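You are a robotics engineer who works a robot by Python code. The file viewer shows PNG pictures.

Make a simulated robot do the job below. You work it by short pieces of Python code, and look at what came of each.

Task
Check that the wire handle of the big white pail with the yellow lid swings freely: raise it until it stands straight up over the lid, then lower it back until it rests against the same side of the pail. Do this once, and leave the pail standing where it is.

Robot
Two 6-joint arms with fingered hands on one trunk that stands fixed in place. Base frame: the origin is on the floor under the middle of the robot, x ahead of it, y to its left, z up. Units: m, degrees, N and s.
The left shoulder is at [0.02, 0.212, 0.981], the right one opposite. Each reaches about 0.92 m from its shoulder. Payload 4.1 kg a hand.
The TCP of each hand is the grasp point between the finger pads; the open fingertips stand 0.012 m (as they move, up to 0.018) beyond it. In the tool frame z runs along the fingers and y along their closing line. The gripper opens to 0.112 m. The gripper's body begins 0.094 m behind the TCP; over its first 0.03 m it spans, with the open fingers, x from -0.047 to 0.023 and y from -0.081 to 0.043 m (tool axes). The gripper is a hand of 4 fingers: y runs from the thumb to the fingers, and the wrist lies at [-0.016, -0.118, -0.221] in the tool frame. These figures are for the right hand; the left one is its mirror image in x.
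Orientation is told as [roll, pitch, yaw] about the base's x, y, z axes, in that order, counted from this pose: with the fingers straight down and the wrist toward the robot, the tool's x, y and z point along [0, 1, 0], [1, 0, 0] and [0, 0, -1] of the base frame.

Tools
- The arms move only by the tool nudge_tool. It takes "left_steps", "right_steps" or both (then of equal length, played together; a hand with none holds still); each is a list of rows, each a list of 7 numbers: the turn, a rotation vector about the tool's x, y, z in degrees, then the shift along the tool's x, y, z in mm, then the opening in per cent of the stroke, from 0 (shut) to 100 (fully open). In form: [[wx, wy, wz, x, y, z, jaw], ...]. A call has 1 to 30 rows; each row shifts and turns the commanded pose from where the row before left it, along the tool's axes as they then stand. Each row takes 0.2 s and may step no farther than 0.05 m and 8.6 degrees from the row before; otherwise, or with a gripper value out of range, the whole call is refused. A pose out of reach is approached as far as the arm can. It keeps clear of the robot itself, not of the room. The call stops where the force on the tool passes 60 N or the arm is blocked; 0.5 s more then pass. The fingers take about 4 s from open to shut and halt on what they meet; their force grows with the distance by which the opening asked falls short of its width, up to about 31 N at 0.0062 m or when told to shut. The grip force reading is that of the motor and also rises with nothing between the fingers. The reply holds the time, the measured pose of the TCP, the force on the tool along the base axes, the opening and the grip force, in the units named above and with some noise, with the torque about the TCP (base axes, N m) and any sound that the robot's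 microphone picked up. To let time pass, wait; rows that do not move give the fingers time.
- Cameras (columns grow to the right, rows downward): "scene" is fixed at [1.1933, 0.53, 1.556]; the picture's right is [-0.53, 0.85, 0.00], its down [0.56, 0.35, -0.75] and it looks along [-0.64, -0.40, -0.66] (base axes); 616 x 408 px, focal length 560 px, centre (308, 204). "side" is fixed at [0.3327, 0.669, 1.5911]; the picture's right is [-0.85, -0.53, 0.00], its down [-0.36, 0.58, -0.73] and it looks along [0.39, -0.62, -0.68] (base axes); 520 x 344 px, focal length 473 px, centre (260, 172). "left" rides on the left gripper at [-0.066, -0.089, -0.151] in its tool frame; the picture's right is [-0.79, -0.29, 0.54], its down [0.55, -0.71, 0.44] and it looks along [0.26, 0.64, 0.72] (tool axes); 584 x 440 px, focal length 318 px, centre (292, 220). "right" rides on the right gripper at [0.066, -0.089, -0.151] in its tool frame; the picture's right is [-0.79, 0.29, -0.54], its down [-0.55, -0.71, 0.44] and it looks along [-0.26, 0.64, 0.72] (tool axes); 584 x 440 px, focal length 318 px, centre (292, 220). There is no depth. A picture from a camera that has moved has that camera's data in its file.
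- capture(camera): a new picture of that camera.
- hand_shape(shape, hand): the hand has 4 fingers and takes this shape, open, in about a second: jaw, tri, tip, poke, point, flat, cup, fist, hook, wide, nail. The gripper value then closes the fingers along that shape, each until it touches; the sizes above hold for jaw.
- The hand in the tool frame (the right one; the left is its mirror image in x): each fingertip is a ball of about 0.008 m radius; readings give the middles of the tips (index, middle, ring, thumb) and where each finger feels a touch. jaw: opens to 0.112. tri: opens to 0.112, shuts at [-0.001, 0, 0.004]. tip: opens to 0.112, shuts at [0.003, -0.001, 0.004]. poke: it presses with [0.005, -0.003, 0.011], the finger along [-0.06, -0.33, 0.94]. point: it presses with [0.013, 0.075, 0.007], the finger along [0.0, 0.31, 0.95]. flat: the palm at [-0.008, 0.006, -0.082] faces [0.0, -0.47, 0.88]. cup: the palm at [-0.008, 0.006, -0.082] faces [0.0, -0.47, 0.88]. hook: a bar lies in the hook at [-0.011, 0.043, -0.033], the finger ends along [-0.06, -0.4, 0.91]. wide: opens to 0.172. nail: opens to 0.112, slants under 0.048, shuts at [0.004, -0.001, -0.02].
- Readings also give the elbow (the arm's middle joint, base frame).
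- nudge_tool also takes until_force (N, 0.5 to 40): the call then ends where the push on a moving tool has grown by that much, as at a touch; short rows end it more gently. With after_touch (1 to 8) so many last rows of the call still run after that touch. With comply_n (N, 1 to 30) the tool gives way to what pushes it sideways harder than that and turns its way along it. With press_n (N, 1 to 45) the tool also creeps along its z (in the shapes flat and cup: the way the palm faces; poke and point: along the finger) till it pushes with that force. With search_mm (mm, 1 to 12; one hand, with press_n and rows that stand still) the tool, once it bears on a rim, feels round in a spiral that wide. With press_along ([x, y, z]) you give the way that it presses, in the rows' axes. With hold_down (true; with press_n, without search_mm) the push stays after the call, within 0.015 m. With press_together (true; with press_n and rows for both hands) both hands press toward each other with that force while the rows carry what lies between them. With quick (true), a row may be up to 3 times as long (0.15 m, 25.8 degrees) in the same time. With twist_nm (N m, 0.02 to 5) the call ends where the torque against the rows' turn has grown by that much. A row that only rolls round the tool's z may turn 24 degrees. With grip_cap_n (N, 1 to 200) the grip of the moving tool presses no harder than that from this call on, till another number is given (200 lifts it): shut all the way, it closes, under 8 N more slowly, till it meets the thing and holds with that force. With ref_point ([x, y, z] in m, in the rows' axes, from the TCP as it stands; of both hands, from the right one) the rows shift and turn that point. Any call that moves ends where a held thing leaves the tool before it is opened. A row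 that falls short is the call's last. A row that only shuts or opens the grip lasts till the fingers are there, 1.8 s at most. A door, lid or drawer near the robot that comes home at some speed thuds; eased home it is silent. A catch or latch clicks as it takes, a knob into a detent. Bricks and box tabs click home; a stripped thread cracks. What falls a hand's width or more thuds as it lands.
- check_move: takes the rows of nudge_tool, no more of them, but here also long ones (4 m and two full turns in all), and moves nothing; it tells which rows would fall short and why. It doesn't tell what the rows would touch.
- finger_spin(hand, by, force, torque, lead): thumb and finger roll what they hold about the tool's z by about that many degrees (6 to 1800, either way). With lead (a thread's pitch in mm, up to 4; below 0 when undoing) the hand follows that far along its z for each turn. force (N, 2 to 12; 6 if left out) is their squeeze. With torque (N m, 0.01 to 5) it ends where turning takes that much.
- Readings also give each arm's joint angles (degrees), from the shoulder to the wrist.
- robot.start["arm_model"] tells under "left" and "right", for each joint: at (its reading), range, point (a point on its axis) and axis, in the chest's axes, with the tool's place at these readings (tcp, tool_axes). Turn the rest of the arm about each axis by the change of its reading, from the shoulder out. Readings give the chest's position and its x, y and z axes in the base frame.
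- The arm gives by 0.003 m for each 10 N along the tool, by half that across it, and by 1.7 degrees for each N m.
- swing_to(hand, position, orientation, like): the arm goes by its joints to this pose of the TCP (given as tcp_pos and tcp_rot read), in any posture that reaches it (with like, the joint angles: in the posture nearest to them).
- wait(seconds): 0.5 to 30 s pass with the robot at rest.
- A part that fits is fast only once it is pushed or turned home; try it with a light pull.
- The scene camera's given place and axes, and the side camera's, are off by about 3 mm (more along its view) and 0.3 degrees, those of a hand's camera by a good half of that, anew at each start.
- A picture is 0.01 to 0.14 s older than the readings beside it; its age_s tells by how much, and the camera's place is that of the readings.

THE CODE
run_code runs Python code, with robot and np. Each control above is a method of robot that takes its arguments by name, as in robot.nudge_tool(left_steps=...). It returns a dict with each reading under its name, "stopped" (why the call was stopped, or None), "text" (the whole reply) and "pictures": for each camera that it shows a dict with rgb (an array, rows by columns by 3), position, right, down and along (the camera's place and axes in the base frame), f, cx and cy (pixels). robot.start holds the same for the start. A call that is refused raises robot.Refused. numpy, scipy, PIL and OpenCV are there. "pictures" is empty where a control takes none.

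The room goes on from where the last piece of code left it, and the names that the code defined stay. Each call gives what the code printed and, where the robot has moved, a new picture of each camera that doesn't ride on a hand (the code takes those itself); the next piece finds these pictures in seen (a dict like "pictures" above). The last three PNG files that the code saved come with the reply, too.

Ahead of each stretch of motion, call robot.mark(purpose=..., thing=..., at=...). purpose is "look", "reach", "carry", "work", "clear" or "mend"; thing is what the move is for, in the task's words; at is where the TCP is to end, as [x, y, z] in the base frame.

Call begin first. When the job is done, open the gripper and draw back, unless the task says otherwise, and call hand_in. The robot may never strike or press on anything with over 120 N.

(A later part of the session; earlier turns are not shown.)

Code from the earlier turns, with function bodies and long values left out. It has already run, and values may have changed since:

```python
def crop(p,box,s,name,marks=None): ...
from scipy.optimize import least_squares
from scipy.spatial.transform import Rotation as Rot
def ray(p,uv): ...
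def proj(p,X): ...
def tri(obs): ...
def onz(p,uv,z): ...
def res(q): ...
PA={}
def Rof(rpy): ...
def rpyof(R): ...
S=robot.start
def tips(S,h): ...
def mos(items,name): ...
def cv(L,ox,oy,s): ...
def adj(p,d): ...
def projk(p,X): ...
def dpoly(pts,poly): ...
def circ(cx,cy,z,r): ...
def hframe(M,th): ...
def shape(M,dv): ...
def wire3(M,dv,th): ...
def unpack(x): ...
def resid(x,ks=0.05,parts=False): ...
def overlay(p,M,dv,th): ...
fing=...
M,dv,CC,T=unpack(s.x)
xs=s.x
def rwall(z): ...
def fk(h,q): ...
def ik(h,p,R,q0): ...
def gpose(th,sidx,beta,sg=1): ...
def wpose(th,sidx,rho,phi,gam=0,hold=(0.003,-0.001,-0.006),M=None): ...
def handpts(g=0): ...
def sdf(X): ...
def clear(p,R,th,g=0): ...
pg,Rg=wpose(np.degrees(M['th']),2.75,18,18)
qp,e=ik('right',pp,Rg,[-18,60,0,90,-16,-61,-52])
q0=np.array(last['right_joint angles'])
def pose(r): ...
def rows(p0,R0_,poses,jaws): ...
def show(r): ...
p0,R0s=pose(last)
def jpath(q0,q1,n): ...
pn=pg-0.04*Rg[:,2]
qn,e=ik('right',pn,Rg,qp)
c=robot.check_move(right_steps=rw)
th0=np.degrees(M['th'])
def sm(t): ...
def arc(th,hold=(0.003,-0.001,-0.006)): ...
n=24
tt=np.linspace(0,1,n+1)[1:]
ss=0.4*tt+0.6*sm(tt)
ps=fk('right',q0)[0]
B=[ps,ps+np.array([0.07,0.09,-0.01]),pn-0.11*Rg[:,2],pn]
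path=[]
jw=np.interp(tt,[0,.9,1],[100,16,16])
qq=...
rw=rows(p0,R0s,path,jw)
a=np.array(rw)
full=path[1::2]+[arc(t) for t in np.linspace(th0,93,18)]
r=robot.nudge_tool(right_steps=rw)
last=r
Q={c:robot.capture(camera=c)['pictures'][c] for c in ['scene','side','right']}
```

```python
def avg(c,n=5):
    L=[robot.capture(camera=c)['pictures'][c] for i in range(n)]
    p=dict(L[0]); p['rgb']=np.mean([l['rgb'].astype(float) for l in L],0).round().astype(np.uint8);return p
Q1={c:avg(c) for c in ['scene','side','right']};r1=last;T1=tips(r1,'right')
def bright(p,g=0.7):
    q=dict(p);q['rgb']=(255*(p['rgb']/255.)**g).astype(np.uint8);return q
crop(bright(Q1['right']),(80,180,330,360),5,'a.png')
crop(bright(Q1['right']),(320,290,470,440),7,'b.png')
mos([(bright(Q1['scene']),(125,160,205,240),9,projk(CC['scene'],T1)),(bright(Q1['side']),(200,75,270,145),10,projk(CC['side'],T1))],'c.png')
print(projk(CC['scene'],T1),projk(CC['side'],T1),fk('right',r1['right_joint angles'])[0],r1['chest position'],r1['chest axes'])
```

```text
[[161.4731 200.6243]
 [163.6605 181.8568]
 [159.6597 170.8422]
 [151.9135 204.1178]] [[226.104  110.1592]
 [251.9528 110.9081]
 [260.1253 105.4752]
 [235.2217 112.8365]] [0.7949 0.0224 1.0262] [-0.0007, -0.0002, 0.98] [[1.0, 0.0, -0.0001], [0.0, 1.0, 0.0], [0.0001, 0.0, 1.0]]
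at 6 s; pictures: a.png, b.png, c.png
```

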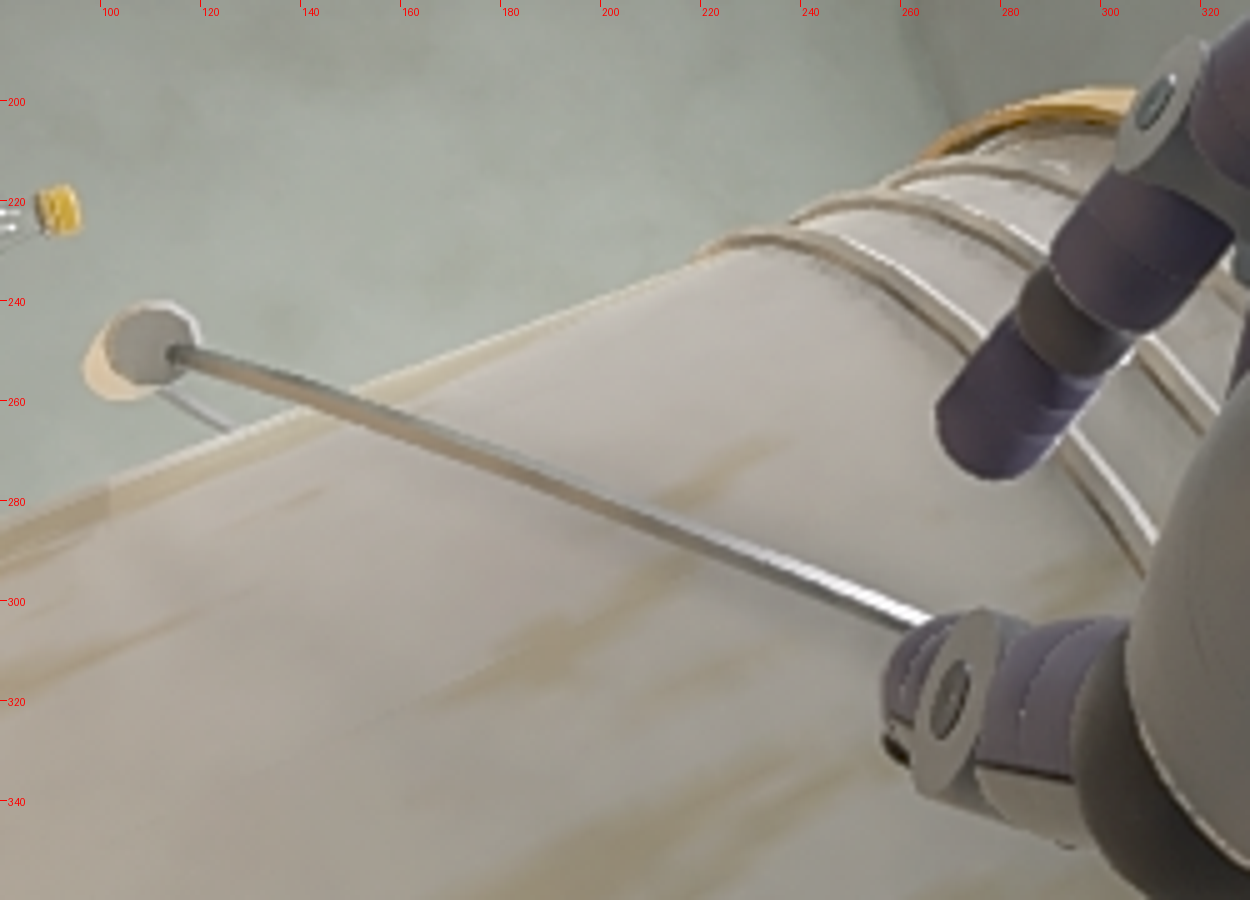

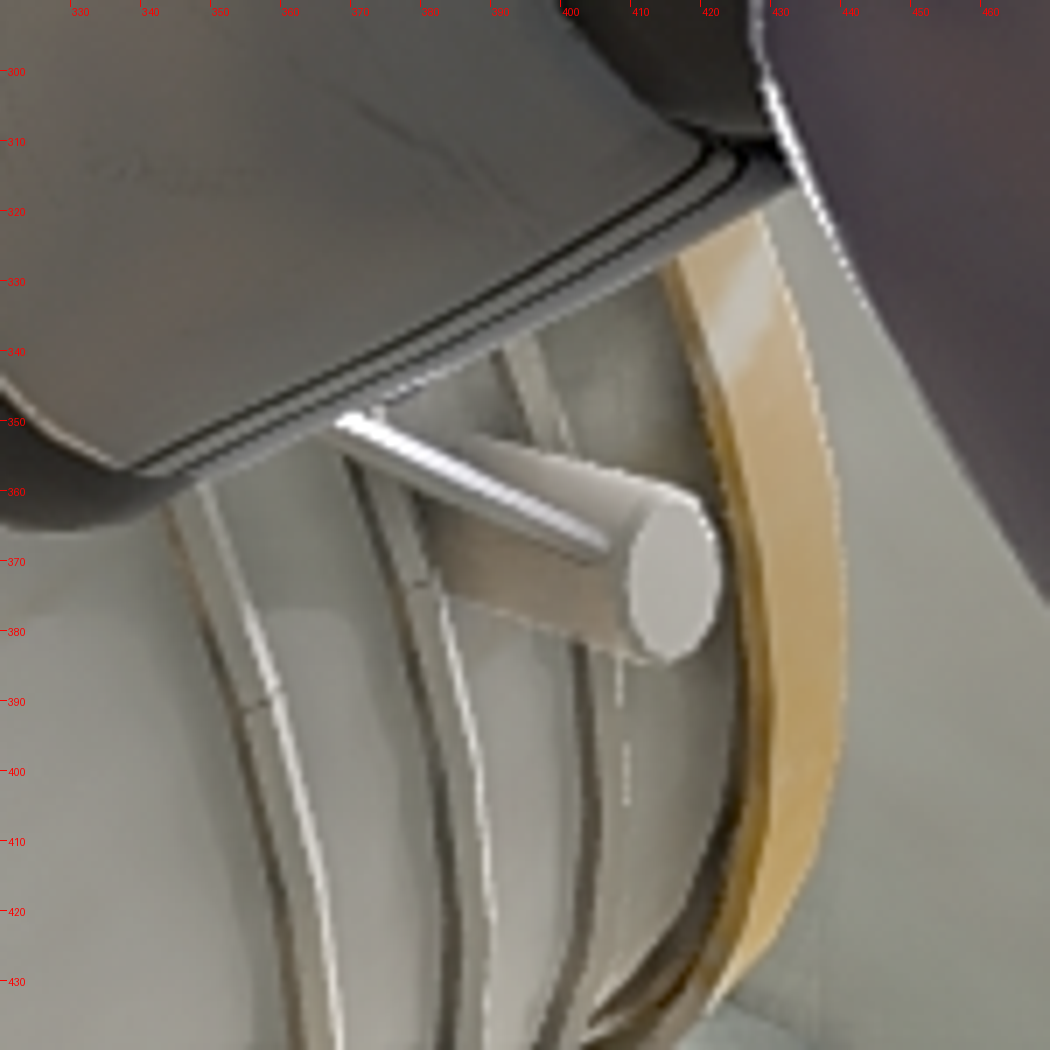

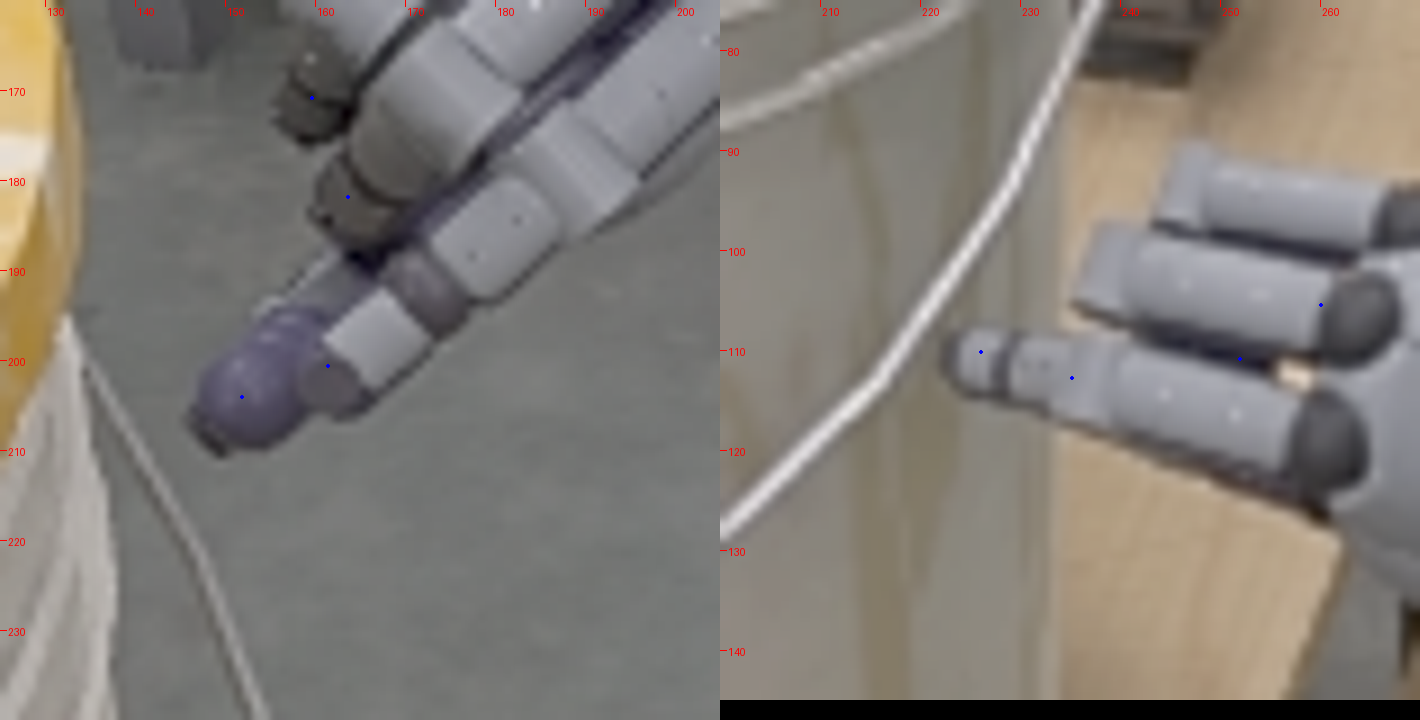

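```python
Rt0=Rof(S['right_tcp_rot'])
def handcam(p,r,x,dn=np.zeros(6)):
    d=x[47:54];Rr=Rof(r['right_tcp_rot'])@Rt0.T
    return adj(p,np.r_[Rr@d[:3]+dn[:3],Rr@d[3:6]+dn[3:],0])
w1=np.r_[cv([(185,357),(300,392),(450,445),(600,499),(750,557),(910,620)],80,180,5),cv([(345,428),(470,490),(590,545)],320,290,7)]
lt1=np.r_[cv([(765,215),(805,330),(833,460),(846,600),(843,740),(818,870),(770,945)],320,290,7),cv([(1040,98),(1090,88),(1130,89)],80,180,5)]
lb1=cv([(678,258),(720,380),(750,510),(770,640),(772,760),(757,870),(725,970)],320,290,7)
rb1=np.r_[cv([(190,505),(260,705),(300,880),(322,1040)],320,290,7),cv([(760,237),(850,257),(960,330),(1090,470)],80,180,5)]
fing+=[('scene',T1[0],(162.3,201.7)),('scene',T1[3],(152.6,204.2)),('side',T1[0],(225.3,111.1))]
def resid2(y,parts=False):
    x=y[:-6];r=resid(x,1e-4,True);M,dv,CC,T=unpack(x);c=handcam(Q1['right'],r1,x,y[-6:])
    r['w1']=dpoly(w1,projk(c,wire3(M,dv,M['th'])[:8]))/.7
    C,u,er,et=hframe(M,M['th'])
    r['p1']=np.r_[projk(c,C-M['bo']*u)-(416.2,372.4),projk(c,C-M['gl']*u+M['gr']*er)-(110.2,248.8)]/.8
    r['l1']=np.r_[dpoly(lt1,projk(c,circ(M['cx'],M['cy'],M['zl'],M['rl']))),dpoly(lb1,projk(c,circ(M['cx'],M['cy'],M['zlb'],M['rl']))),dpoly(rb1,projk(c,circ(M['cx'],M['cy'],M['z3'],M['r3'])))]/1.
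    r['f1']=(projk(handcam(Q1['right'],r1,x),T1[0])-(279.6,263.2))/1.5
    r['n1']=y[-6:]/np.r_[[.001]*3,[.003]*3]
    return r if parts else np.concatenate(list(r.values()))
Mold=dict(M)
s=least_squares(resid2,np.r_[xs,np.zeros(6)],x_scale=0.01);ys=s.x;xs=ys[:-6];M,dv,CC,T=unpack(xs)
print(s.cost,{k:round(float(v),4) for k,v in M.items()});print(xs[26:54].reshape(4,7),ys[-6:]);print({k:round(float(np.sqrt(np.mean(v**2))),2) for k,v in resid2(ys,True).items()})
th0=np.degrees(M['th']);p1,R1=pose(r1)
print((wire3(M,dv,M['th'])[:6]-p1)@R1);print(arc(th0)[0],pg,th0)
print('wire dia',np.linalg.norm(wire3(M,dv,M['th'])[3]-Q1['right']['position'])*5.4/318.5)
# finger joint hubs seen by hand camera, in tool frame (on the plane of the fingers' side)
c=handcam(Q1['right'],r1,xs)
for nm,uv,xx in [('index pip',(311,200.5),0.02),('thumb ip',(270,320),0.011),('index dip',(295,244),0.008),('thumb mcp',(325,330),0.0)]:
    o,d=ray(c,uv);o=(o-p1)@R1;d=d@R1;print(nm,o+d*(xx-o[0])/d[0])
for nm,a,b in [('dip',(172.3,192.2),(228.8,111.9)),('pip',(189,178),(237.5,112.8))]:
    X=tri([(CC['scene'],a),(CC['side'],b)]);print(nm,(X[0]-p1)@R1,X[1])
```

```text
67.54838812573459 {'cx': 0.9827, 'cy': -0.0201, 'zt': 0.7997, 'rb': 0.126, 'rt': 0.1426, 'rl': 0.1538, 'zl': 1.1618, 'zlb': 1.1444, 'z3': 1.0742, 'r3': 0.1416, 'psi': 0.3117, 'zp': 1.1108, 'bo': 0.1685, 'th': -0.7852, 'W': 0.1667, 'H': 0.2186, 'gl': 0.0395, 'gr': 0.216}
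[[ 0.0028 -0.0014 -0.0019  0.0042  0.0045  0.0029  0.    ]
 [ 0.0033 -0.0012 -0.0007 -0.0016  0.0041 -0.003   0.    ]
 [ 0.0009  0.0006  0.     -0.0012 -0.0004  0.0019  0.    ]
 [-0.002   0.0021  0.0043 -0.0014  0.0011  0.0012 -0.    ]] [ 0.0003  0.0004  0.0014  0.0023 -0.0022  0.0013]
{'ties': 0.35, 'tz': 0.16, 'lt': 0.97, 'lb': 0.61, 'base': 0.57, 'rib': 0.8, 'sil': 0.67, 'wire': 0.46, 'pts': 0.58, 'fing': 0.58, 'prior': 0.65, 'w1': 0.39, 'p1': 0.37, 'l1': 0.36, 'f1': 2.02, 'n1': 0.76}
[[-0.1269  0.0069  0.0168]
 [-0.0786  0.0016  0.0153]
 [-0.0312 -0.0013  0.0211]
 [ 0.0125 -0.0012  0.0353]
 [ 0.0505  0.0017  0.0565]
 [ 0.081   0.007   0.0834]]
[0.8328 0.0217 1.0236] [0.8326 0.0226 1.0235] -44.9886497083956
wire dia 0.00361846674870077
index pip [ 0.02    0.0348 -0.035 ]
thumb ip [ 0.011  -0.0308 -0.0168]
index dip [ 0.008   0.0253 -0.0058]
thumb mcp [ 0.     -0.0369 -0.0487]
dip [ 0.0098  0.0266 -0.0108] [array([0.5, 0.8]), array([ 0.3, -0.6])]
pip [ 0.0114  0.0396 -0.0387] [array([0.1, 0.3]), array([ 0.1, -0.2])]
at 6 s; pictures: none, as the robot has not moved
```

```python
HOLD=(0.003,-0.001,-0.0055)
pg,Rg=arc(th0,HOLD)
from scipy.spatial.transform import Slerp
def lerp(a,b,ss):
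    sl=Slerp([0,1],Rot.from_matrix([a[1],b[1]]));return [(a[0]+(b[0]-a[0])*s_,sl(s_).as_matrix()) for s_ in ss]
tt=np.linspace(0,1,7)[1:];ss=np.clip(0.4*tt+0.6*sm(tt),0,1)
robot.mark(purpose='reach',thing='wire handle of the big white pail',at=[float(v) for v in pg])
r=robot.nudge_tool(right_steps=rows(p1,R1,lerp((p1,R1),(pg,Rg),ss),[16]*6),until_force=6);show(r);last=r
p2,R2=pose(r);print('err in tool',(p2-pg)@R2)
if r['stopped'] is None and np.linalg.norm(p2-pg)<0.003:
    r=robot.nudge_tool(right_steps=[[0,0,0,0,0,0,0]],grip_cap_n=8);show(r);last=r
def look(r,th):
    global Q
    Q={c:avg(c,3) for c in ['scene','side','right']}
    c=handcam(Q['right'],r,xs)
    crop(bright(Q['right']),(80,120,480,440),3,'a.png',[(*q,'red') for q in projk(c,wire3(M,dv,np.radians(th))[:8])])
    mos([(bright(Q['scene']),(60,60,260,360),3,[(*q,'red') for q in projk(CC['scene'],wire3(M,dv,np.radians(th)))]),(bright(Q['side']),(80,0,310,190),4,[(*q,'red') for q in projk(CC['side'],wire3(M,dv,np.radians(th)))])],'b.png')
look(last,th0)
```

```text
clock: 8.1
right_tcp_pos: [0.8305, 0.0227, 1.0225]
right_tcp_rot: [-78.8, -50.4, 82.4]
right_force: [0.5, -0.9, 0.3]
right_moment: [0.01, -0.02, 0.0]
right_finger_gap: 0.0171
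right_finger_force: 0.0
right_shape: tip
right_fingertips: [[0.0066, 0.0157, 0.0041], [-0.0114, -0.0162, -0.0344], [-0.0274, -0.0212, -0.0454], [-0.0001, -0.0183, 0.0033]]
right_joint angles: [-18.4, 68.4, 0.0, 66.5, -14.0, -57.9, -50.6]
right_elbow: [0.3595, -0.1414, 1.1165]
right joints allow a turn about the tool's z of: [90.0, -70.0] 
stopped: None
err in tool [ 0.0017 -0.0004 -0.0016]
clock: 9.4
right_tcp_pos: [0.8308, 0.0219, 1.0242]
right_tcp_rot: [-78.8, -50.4, 82.6]
right_force: [2.0, -0.4, 0.7]
right_mean force: [0.05, 0.37, 0.25]
right_moment: [0.02, -0.01, 0.01]
right_finger_gap: 0.0005
right_finger_force: 4.8
right_shape: tip
right_fingertips: [[0.006, 0.0066, 0.0034], [-0.0112, -0.0146, -0.034], [-0.0268, -0.0221, -0.046], [0.0029, -0.0089, 0.0028]]
right_touch: [[0.0066, 0.0012, -0.0004], -, -, [0.0026, -0.0018, -0.0002]]
right_joint angles: [-18.4, 68.3, 0.0, 66.6, -13.9, -57.9, -50.7]
right_elbow: [0.3595, -0.1414, 1.1165]
right joints allow a turn about the tool's z of: [90.0, -70.0] 
stopped: None
at 9 s; pictures: scene, side, a.png, b.png
```

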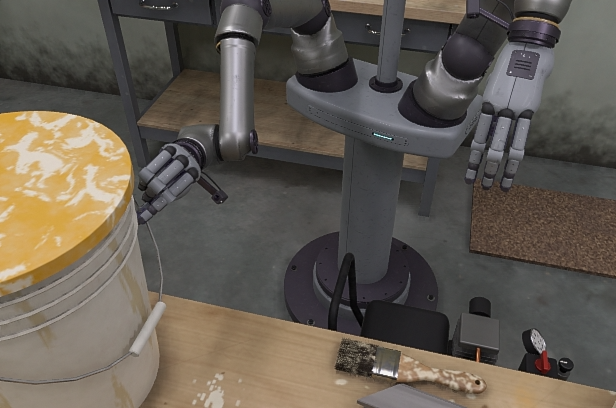

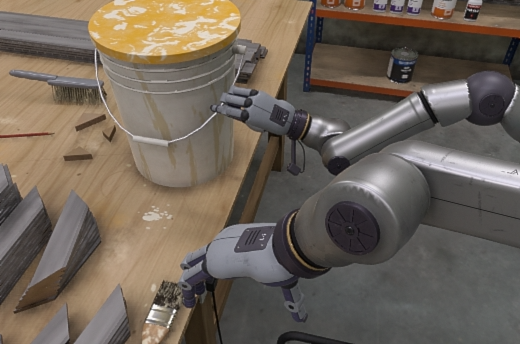

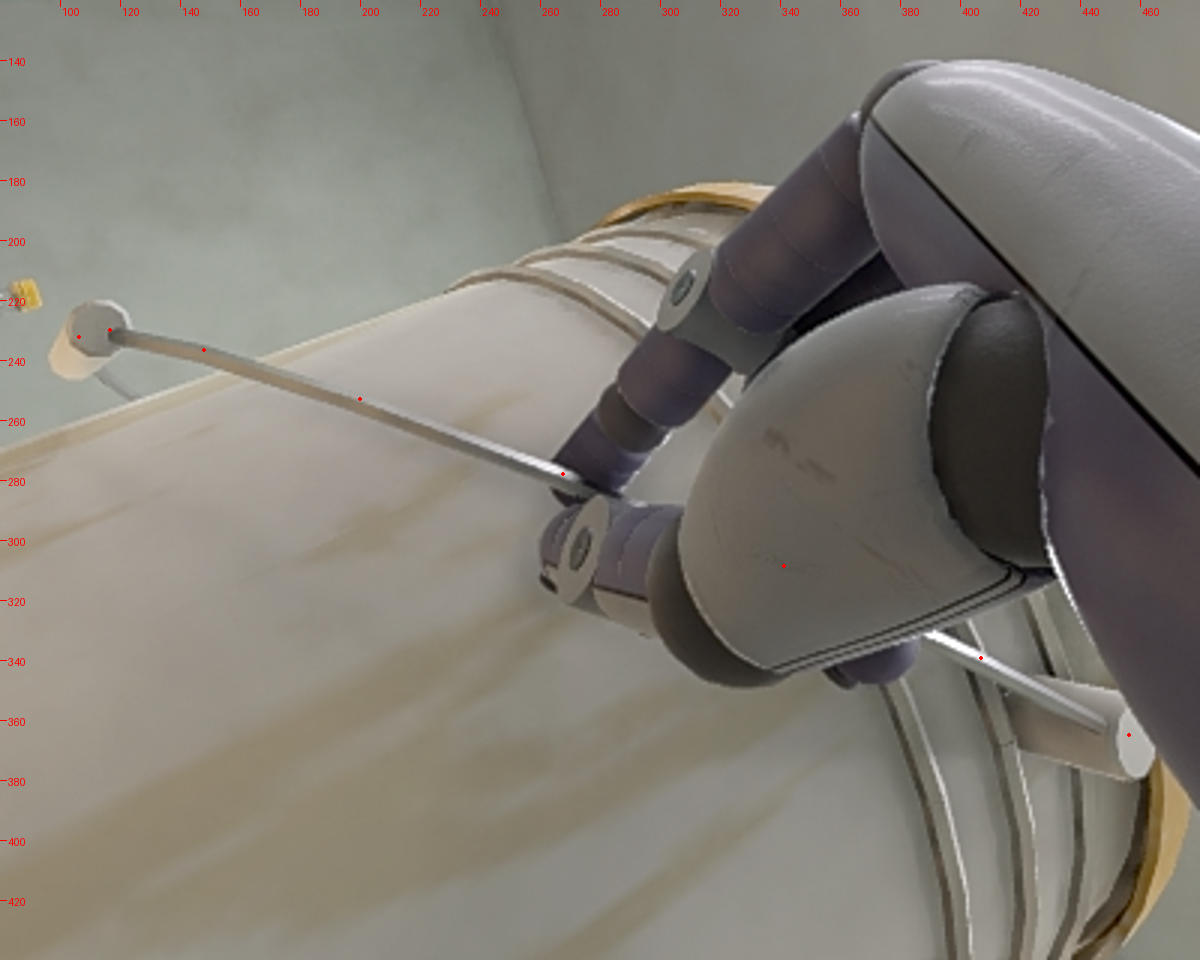

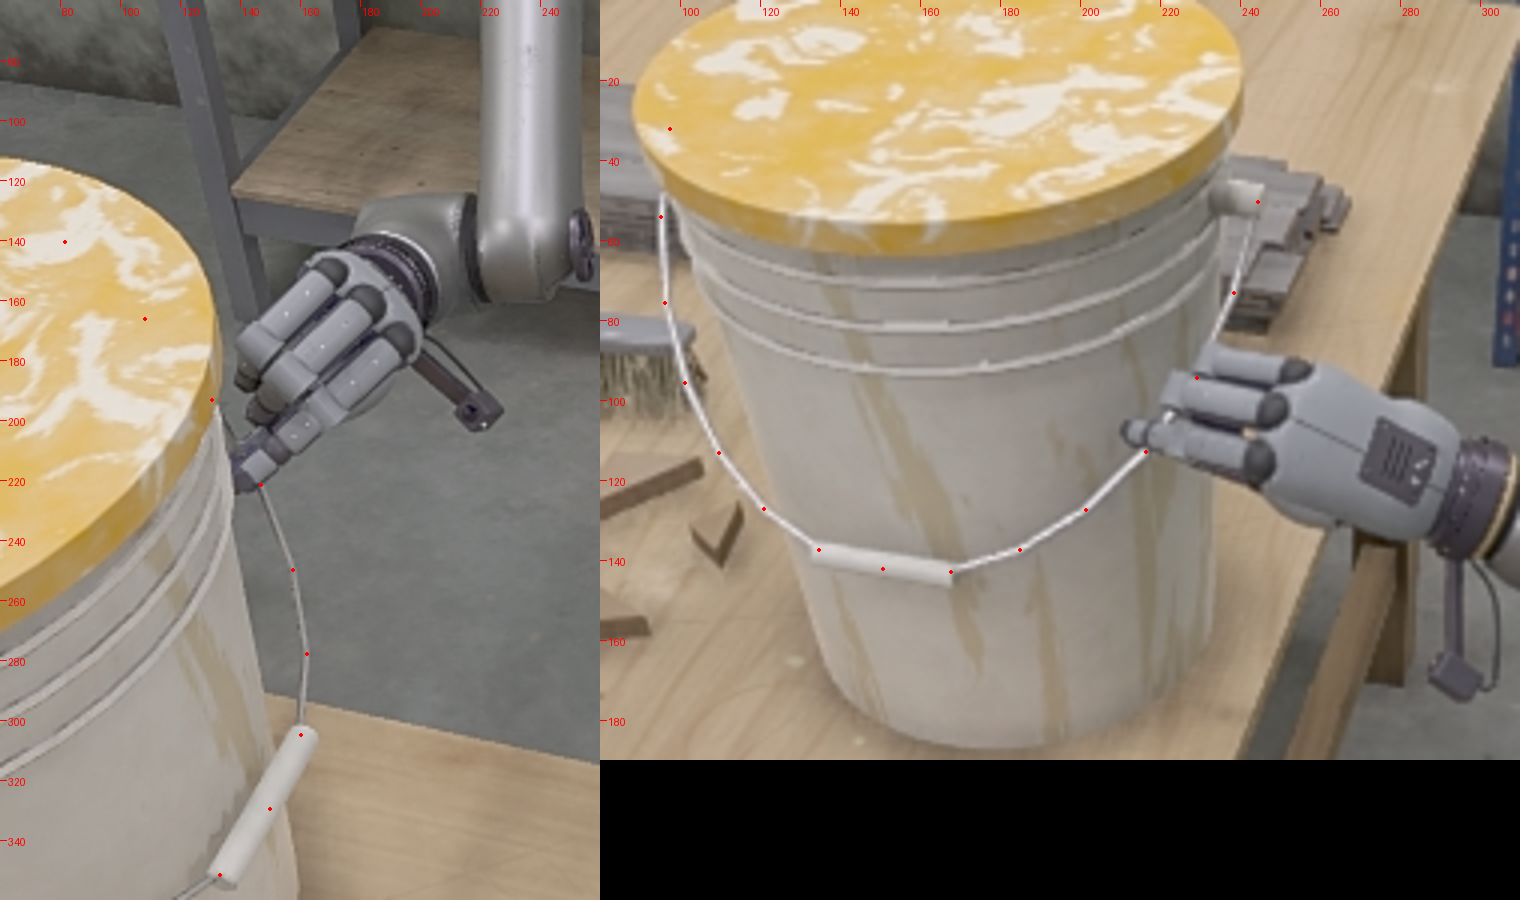

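```python
HOLD=(0.004,-0.001,-0.006)
pc=np.array([0.8305,0.0220,1.0238]);Rc=Rof([-78.8,-50.4,82.5])
n=28;tt=np.linspace(0,1,n+1)[1:];ths=th0+(90.5-th0)*(0.5*tt+0.5*sm(tt))
up=[arc(t,HOLD) for t in ths]
print(min(clear(*P_,t)[0] for P_,t in zip(up,ths)))
rw=rows(pc,Rc,up,[0]*n);a=np.array(rw);print(a[:3].round(1),np.linalg.norm(a[:,:3],axis=1).max())
c=robot.check_move(right_steps=rw);print(c['text'])
if 'every row is in reach' in c['text']:
    robot.mark(purpose='work',thing='wire handle of the big white pail',at=[float(v) for v in up[-1][0]])
    r=robot.nudge_tool(right_steps=rw,until_force=6);show(r);last=r;print(up[-1][0],rpyof(up[-1][1]))
    def thof(r):
        p,R=pose(r);C,u,n_,z=hframe(M,0);d=p+R@np.array(HOLD)-C;return np.degrees(np.arctan2(d@z,d@n_))
    print(thof(r));look(r,thof(r))
```

```text
4.9
[[ 0.7  0.8  2.3 -0.8  5.2  0.7  0. ]
 [ 0.5  0.9  3.   0.5  6.4 -1.9  0. ]
 [ 0.5  1.   3.4  0.6  7.3 -2.2  0. ]] 6.042428392151936
every row is in reach
right fingertips at the last pose, as now bent (base frame): [[0.865, -0.063, 1.235], [0.821, -0.069, 1.219], [0.808, -0.07, 1.203], [0.856, -0.052, 1.231]]
clock: 21.3
right_tcp_pos: [0.8591, -0.0609, 1.2285]
right_tcp_rot: [88.8, -1.8, -55.5]
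right_force: [1.5, 0.5, -0.2]
right_moment: [-0.01, -0.01, -0.01]
right_finger_gap: 0.0
right_finger_force: 7.9
right_shape: tip
right_fingertips: [[0.0059, 0.0028, 0.0043], [-0.0104, -0.0198, -0.0516], [-0.0283, -0.024, -0.0628], [0.0003, -0.0065, 0.0027]]
right_joint angles: [-16.3, 59.3, 0.0, 22.6, 110.2, -20.0, -43.9]
right_elbow: [0.3448, -0.1769, 1.1609]
right joints allow a turn about the tool's z of: [10.0, 0.0] 
stopped: None
[ 0.8577 -0.0608  1.2285] [ 88.6552  -1.8436 -55.5559]
90.75344734469036
at 21 s; pictures: scene, side, a.png, b.png
```

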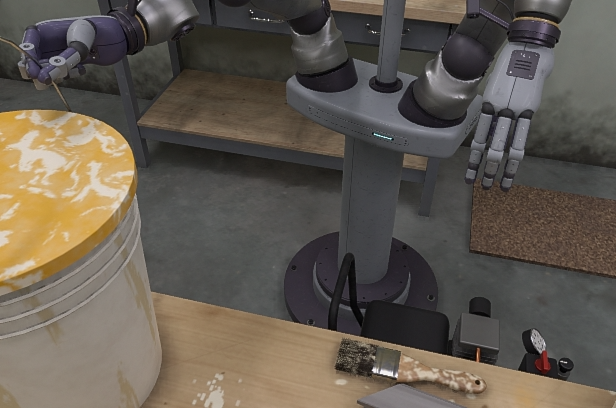

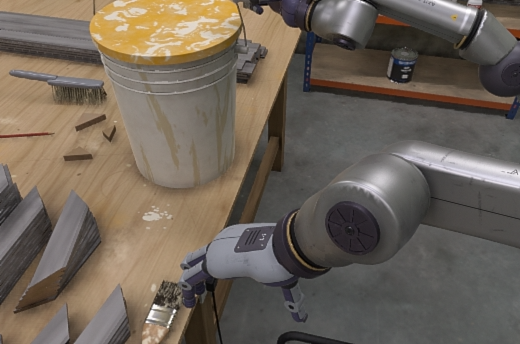

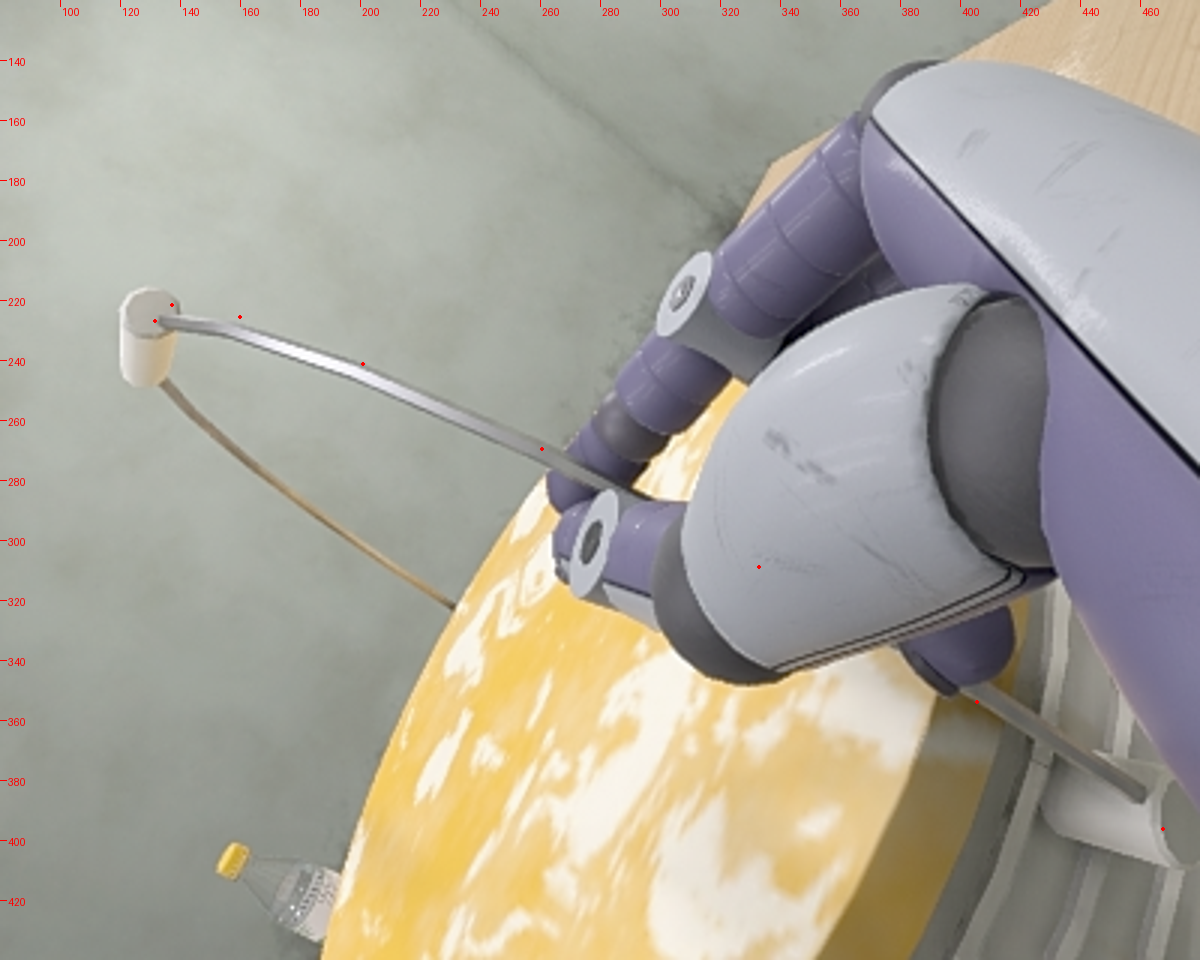

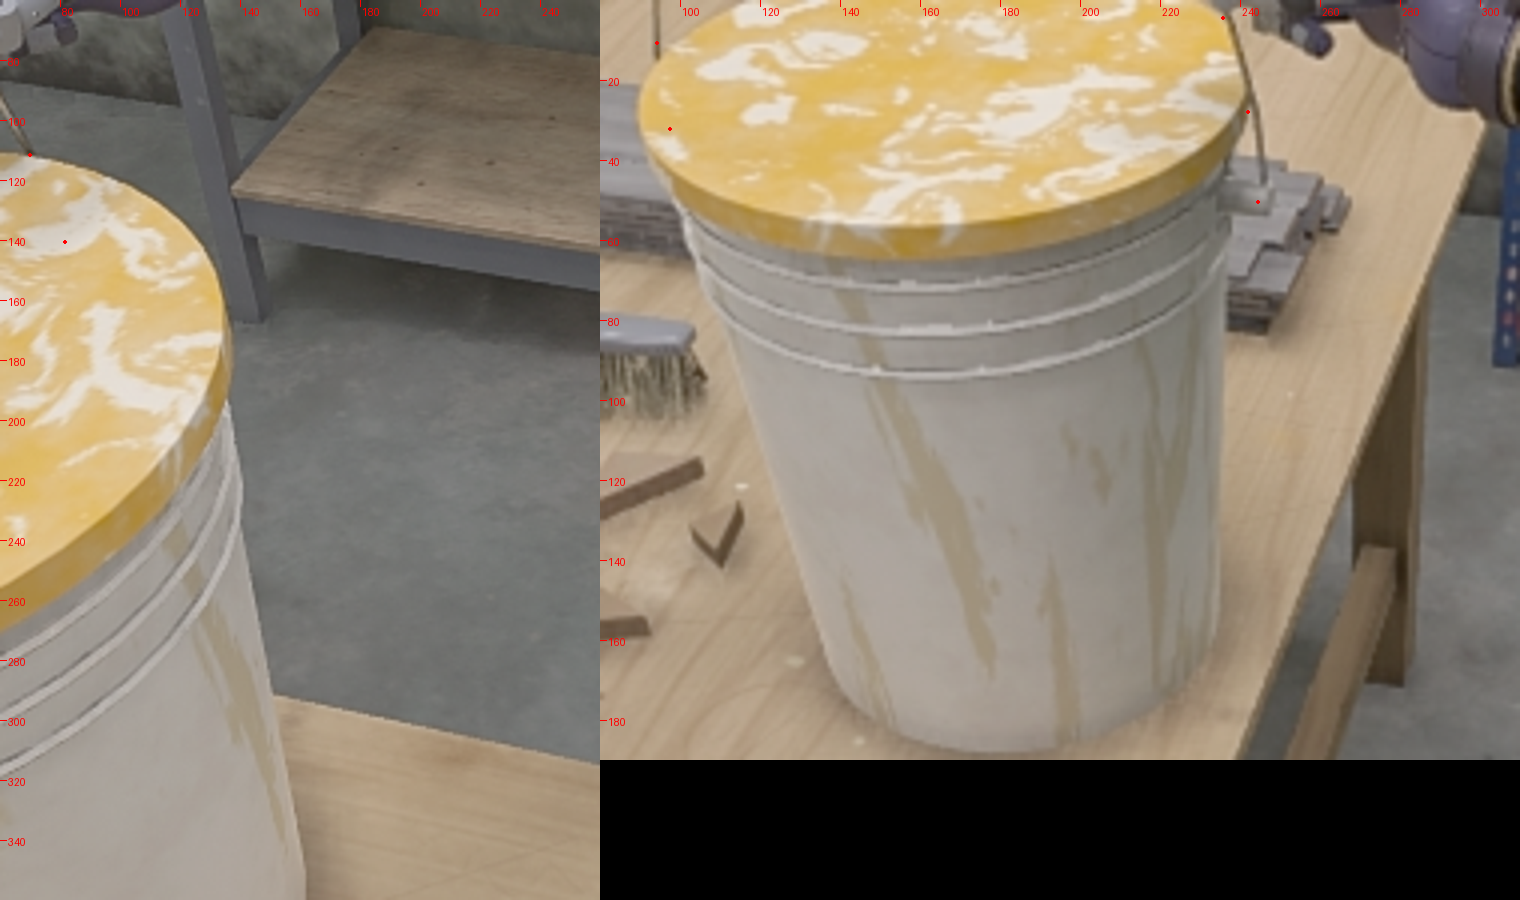

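```python
from scipy.ndimage import map_coordinates,gaussian_filter
Qtop=Q;rtop=last
def feat(p):
    a=p['rgb'].astype(float);return gaussian_filter(a[...,2]/(a[...,0]+1),0.8)
def samp(F,uv):return map_coordinates(F,[uv[:,1]-.5,uv[:,0]-.5],order=1,mode='nearest')
M0=dict(M)
def lidshift(Qn,cs=('scene','side')):
    g=np.mgrid[-.14:.14:.003,-.14:.14:.003].reshape(2,-1).T;g=g[np.linalg.norm(g,axis=1)<.14];D=[]
    for c in cs:
        uv=projk(CC[c],np.c_[g+[M0['cx'],M0['cy']],np.full(len(g),M0['zl'])]);ok=(uv>8).all(1);D.append((c,g[ok],samp(feat(PA[c]),uv[ok]),feat(Qn[c])))
    def f(x):
        o=[];Rz=Rot.from_euler('z',x[2]).as_matrix()[:2,:2]
        for c,gg,v,F in D:
            w=samp(F,projk(CC[c],np.c_[gg@Rz.T+[M0['cx']+x[0],M0['cy']+x[1]],np.full(len(gg),M0['zl']+(x[3] if len(cs)>1 else 0))]));o.append(w-w.mean()-v+v.mean())
        return np.concatenate(o)
    s=least_squares(f,[-.003,.001,0,0],x_scale=.001,diff_step=None);return s.x,np.std(s.fun)
print(lidshift(Qtop,['scene']),lidshift(Qtop,['side']));sh,_=lidshift(Qtop);print(sh,np.degrees(sh[2]),_)
M=dict(M0);M['cx']+=sh[0];M['cy']+=sh[1];M['psi']+=sh[2]
c=handcam(Qtop['right'],rtop,xs)
w2=cv([(180,323),(230,333),(300,356),(360,377),(450,415),(535,452),(200,420),(270,475),(350,537),(440,597),(1000,705),(1070,747),(1135,790)],80,120,3)
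s=least_squares(lambda t:dpoly(w2,projk(c,wire3(M,dv,t[0]))),[1.57]);print('angle',np.degrees(s.x),s.fun);tht=s.x[0]
p3,R3=pose(rtop);print((wire3(M,dv,tht)[:6]-p3)@R3)
crop(Qtop['side'],(75,0,265,200),6,'a.png',overlay(CC['side'],M,dv,tht))
crop(bright(Qtop['scene']),(0,0,200,140),6,'b.png',overlay(CC['scene'],M,dv,tht))
Ql=avg('left');crop(Ql,(400,0,584,120),6,'c.png',overlay(CC['left'],M,dv,tht))
```

```text
(array([-0.0044,  0.0008,  0.0313,  0.    ]), np.float64(0.0105388574579465)) (array([-0.0043,  0.0009,  0.0312,  0.    ]), np.float64(0.009309394077555795))
[-0.0043  0.0009  0.0313  0.    ] 1.7950656902848134 0.00977751203078804
angle [89.2826] [ 0.7941 -0.1063 -0.0825 -0.3745 -0.226  -0.4262 -0.7103 -1.1721  0.0388  0.238  -1.4636 -0.6049 -0.9286]
[[-0.1182 -0.0131 -0.036 ]
 [-0.0697 -0.0111 -0.0329]
 [-0.0231 -0.0073 -0.0226]
 [ 0.0186 -0.0014 -0.0041]
 [ 0.0535  0.0061  0.0208]
 [ 0.0802  0.0146  0.0508]]
at 21 s; pictures: a.png, b.png, c.png
```

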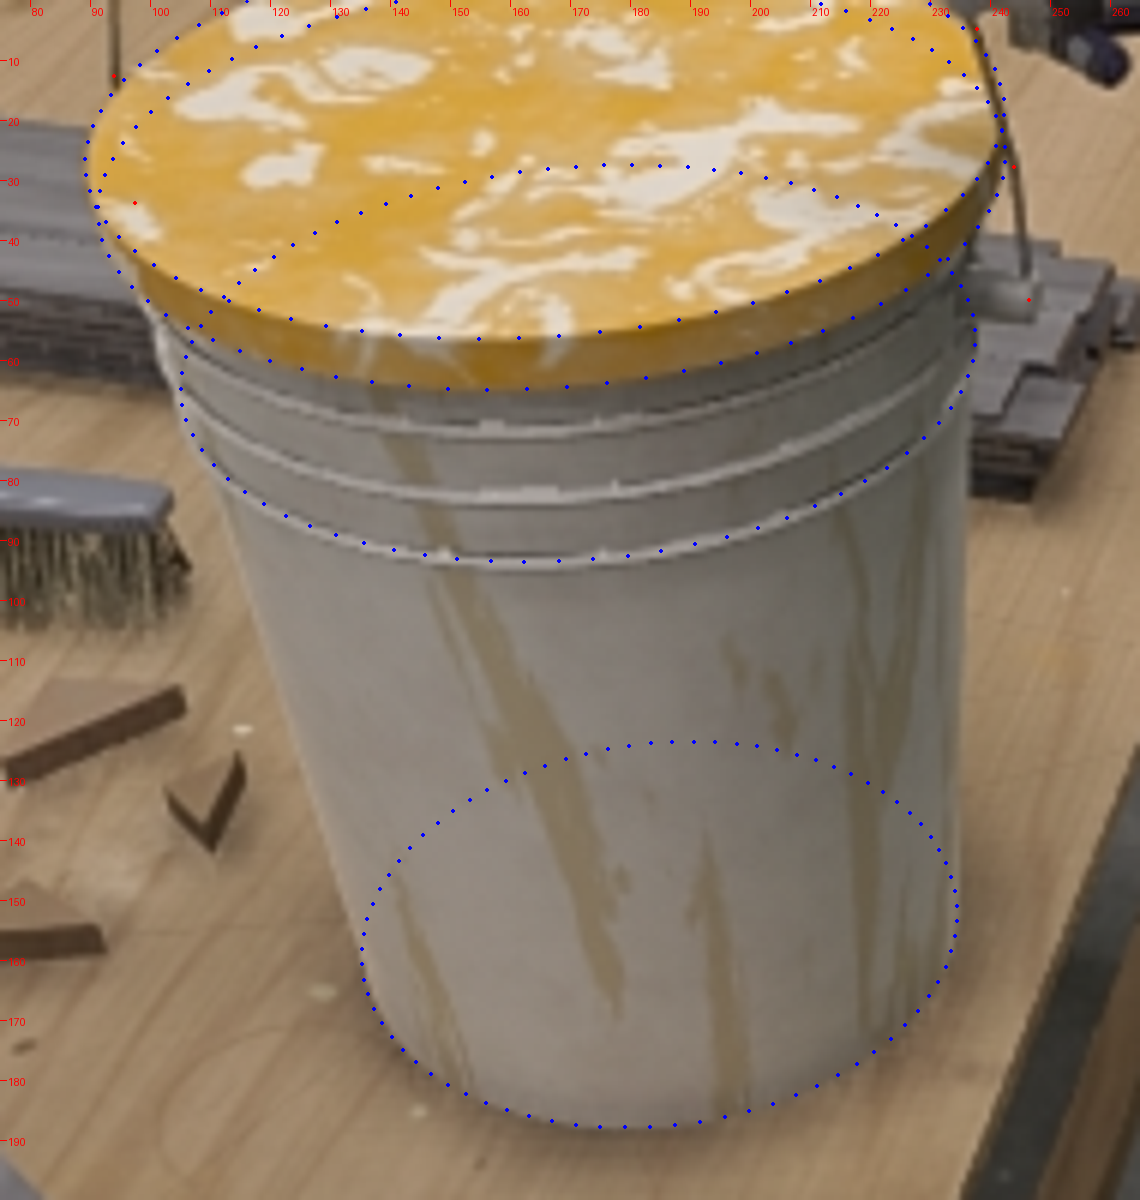

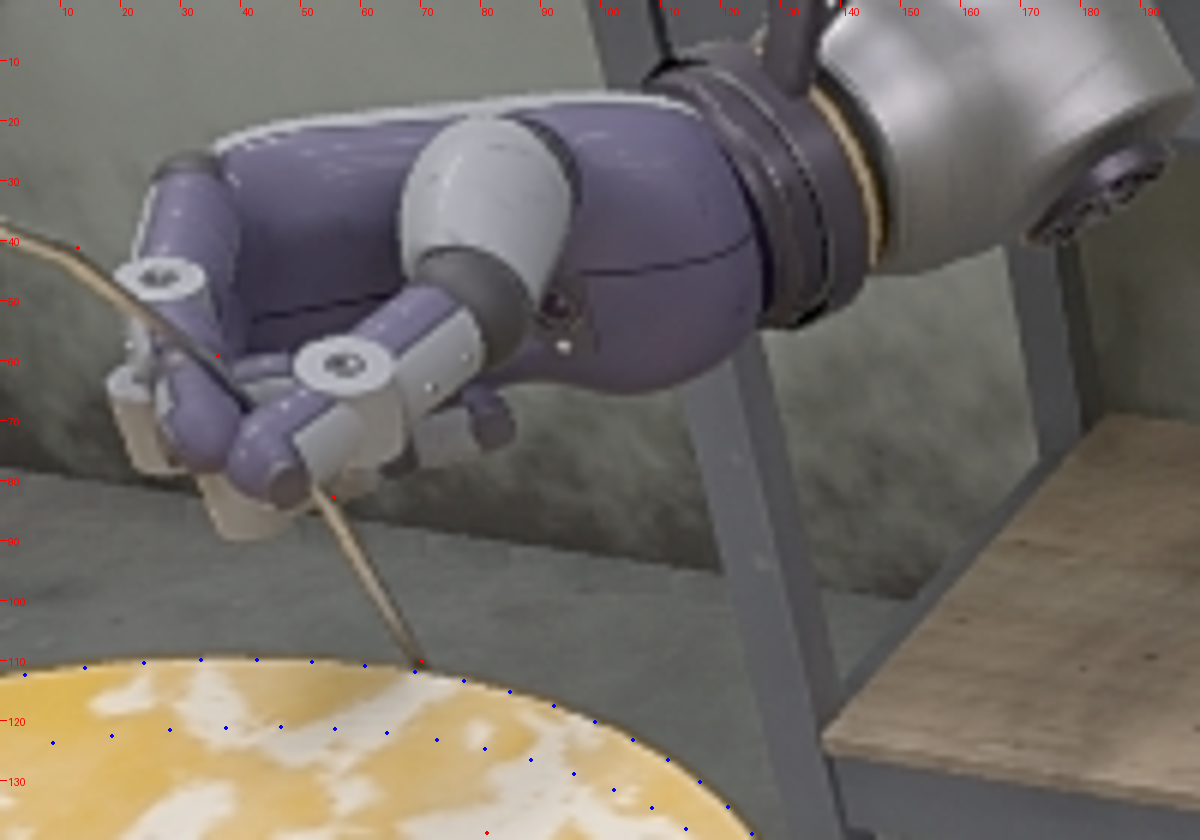

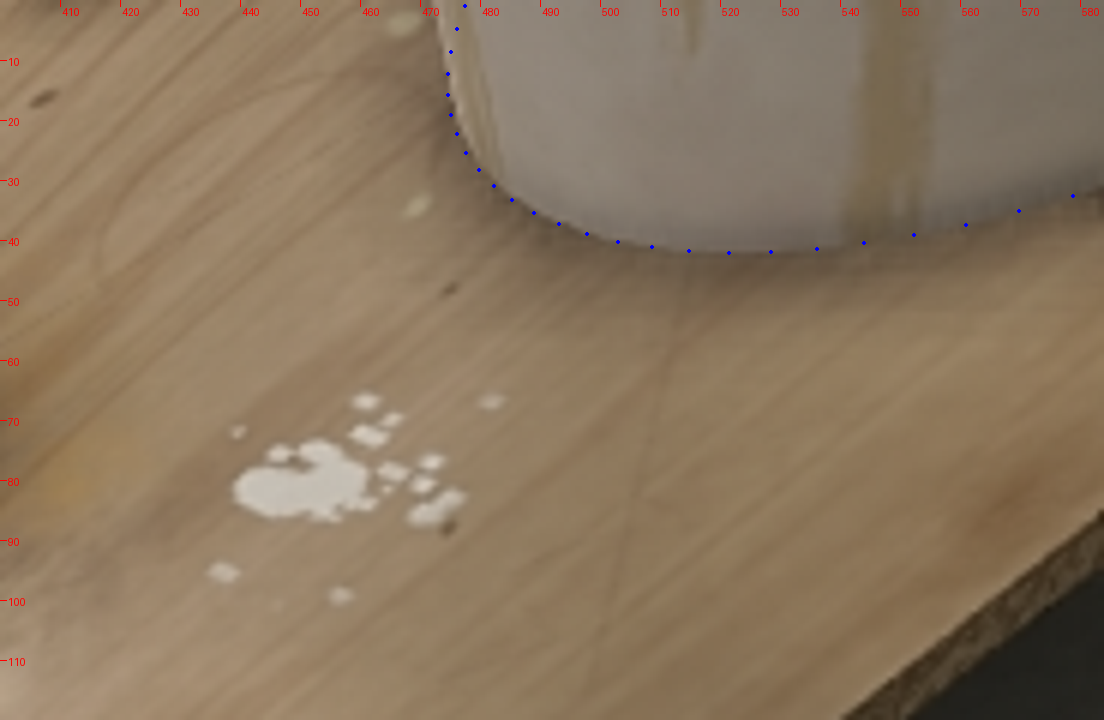

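```python
r=robot.wait(seconds=0.8);show(r);last=r
p3b,R3b=pose(r);pc=(p3+p3b+up[-1][0])/3;Rc=Rot.from_matrix([R3,R3b]).mean().as_matrix()
H1=np.array([0.003,-0.001,-0.005])
n=28;tt=np.linspace(0,1,n+1)[1:];ths=90+(th0-90)*(0.4*tt+0.6*sm(tt))
pt_,Rt_=arc(90,H1);dp=Rt_.T@(pc-pt_);dR=Rot.from_matrix(Rt_.T@Rc).as_rotvec();print(dp,np.degrees(dR))
dn=[]
for i,t in enumerate(ths):
    p,R=arc(t,H1);k=1-sm((i+1-2)/7.);dn.append((p+R@dp*k,R@Rot.from_rotvec(dR*k).as_matrix()))
print([(round(t),clear(*P_,t,0.005)[0]) for P_,t in zip(dn,ths)])
rw=rows(pc,Rc,dn,[4]*n);a=np.array(rw);print(a[:3].round(1),np.linalg.norm(a[:,:3],axis=1).max())
c=robot.check_move(right_steps=rw);print(c['text'])
if 'every row is in reach' in c['text']:
    robot.mark(purpose='work',thing='wire handle of the big white pail',at=[float(v) for v in dn[-1][0]])
    r=robot.nudge_tool(right_steps=rw,until_force=5);show(r);last=r;print(dn[-1][0],rpyof(dn[-1][1]))
    HOLD=H1;print(thof(r));look(r,thof(r));print(lidshift(Q))
```

```text
clock: 22.1
right_tcp_pos: [0.859, -0.0606, 1.2286]
right_tcp_rot: [88.8, -1.9, -55.5]
right_force: [1.2, -0.4, -0.5]
right_mean force: [0.99, 0.61, -0.23]
right_moment: [0.02, 0.02, 0.01]
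right_finger_gap: 0.0
right_finger_force: 7.7
right_shape: tip
right_fingertips: [[0.0059, 0.0028, 0.0043], [-0.0104, -0.0198, -0.0516], [-0.0283, -0.024, -0.0628], [0.0003, -0.0065, 0.0027]]
right_joint angles: [-16.4, 59.3, 0.0, 22.6, 110.1, -19.9, -43.9]
right_elbow: [0.3448, -0.1769, 1.1609] 
stopped: None
[-0.0009  0.0009  0.0056] [-1.7316  0.2241  0.5135]
[(88, np.float64(27.0)), (85, np.float64(28.7)), (82, np.float64(29.8)), (78, np.float64(30.2)), (74, np.float64(30.3)), (69, np.float64(30.2)), (64, np.float64(29.8)), (59, np.float64(28.8)), (53, np.float64(27.1)), (47, np.float64(22.0)), (41, np.float64(14.6)), (35, np.float64(9.9)), (29, np.float64(10.4)), (23, np.float64(5.6)), (16, np.float64(8.4)), (10, np.float64(11.5)), (4, np.float64(15.8)), (-2, np.float64(17.8)), (-8, np.float64(20.8)), (-14, np.float64(22.4)), (-19, np.float64(21.2)), (-24, np.float64(19.5)), (-29, np.float64(19.8)), (-33, np.float64(16.9)), (-37, np.float64(14.0)), (-40, np.float64(11.5)), (-43, np.float64(9.2)), (-45, np.float64(7.5))]
[[-0.  -0.6 -2.1  0.  -4.4  1.2  4. ]
 [-0.  -0.8 -2.6  0.1 -5.6  1.5  4. ]
 [ 0.1 -1.  -2.9  0.1 -6.7  1.5  4. ]] 6.2599510478838765
every row is in reach
right fingertips at the last pose, as now bent (base frame): [[0.829, 0.024, 1.022], [0.774, -0.007, 1.023], [0.764, -0.023, 1.032], [0.828, 0.013, 1.019]]
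clock: 34.1
right_tcp_pos: [0.8238, 0.0163, 1.0233]
right_tcp_rot: [-78.1, -50.0, 83.5]
right_force: [0.2, 0.0, 0.0]
right_moment: [-0.03, 0.03, 0.02]
right_finger_gap: 0.0045
right_finger_force: 0.2
right_shape: tip
right_fingertips: [[0.0065, 0.0088, 0.0047], [-0.0108, -0.0173, -0.0364], [-0.0272, -0.0212, -0.0463], [0.0006, -0.0106, 0.0032]]
right_joint angles: [-17.6, 66.5, 0.0, 69.9, -16.4, -58.8, -49.1]
right_elbow: [0.3564, -0.1523, 1.1263]
right joints allow a turn about the tool's z of: [100.0, -70.0] 
stopped: None
[0.8262 0.0178 1.0237] [-78.4428 -50.0885  83.9088]
-45.306831517186
(array([-0.0043,  0.0009,  0.0317,  0.    ]), np.float64(0.007263436132270904))
at 34 s; pictures: scene, side, a.png, b.png
```

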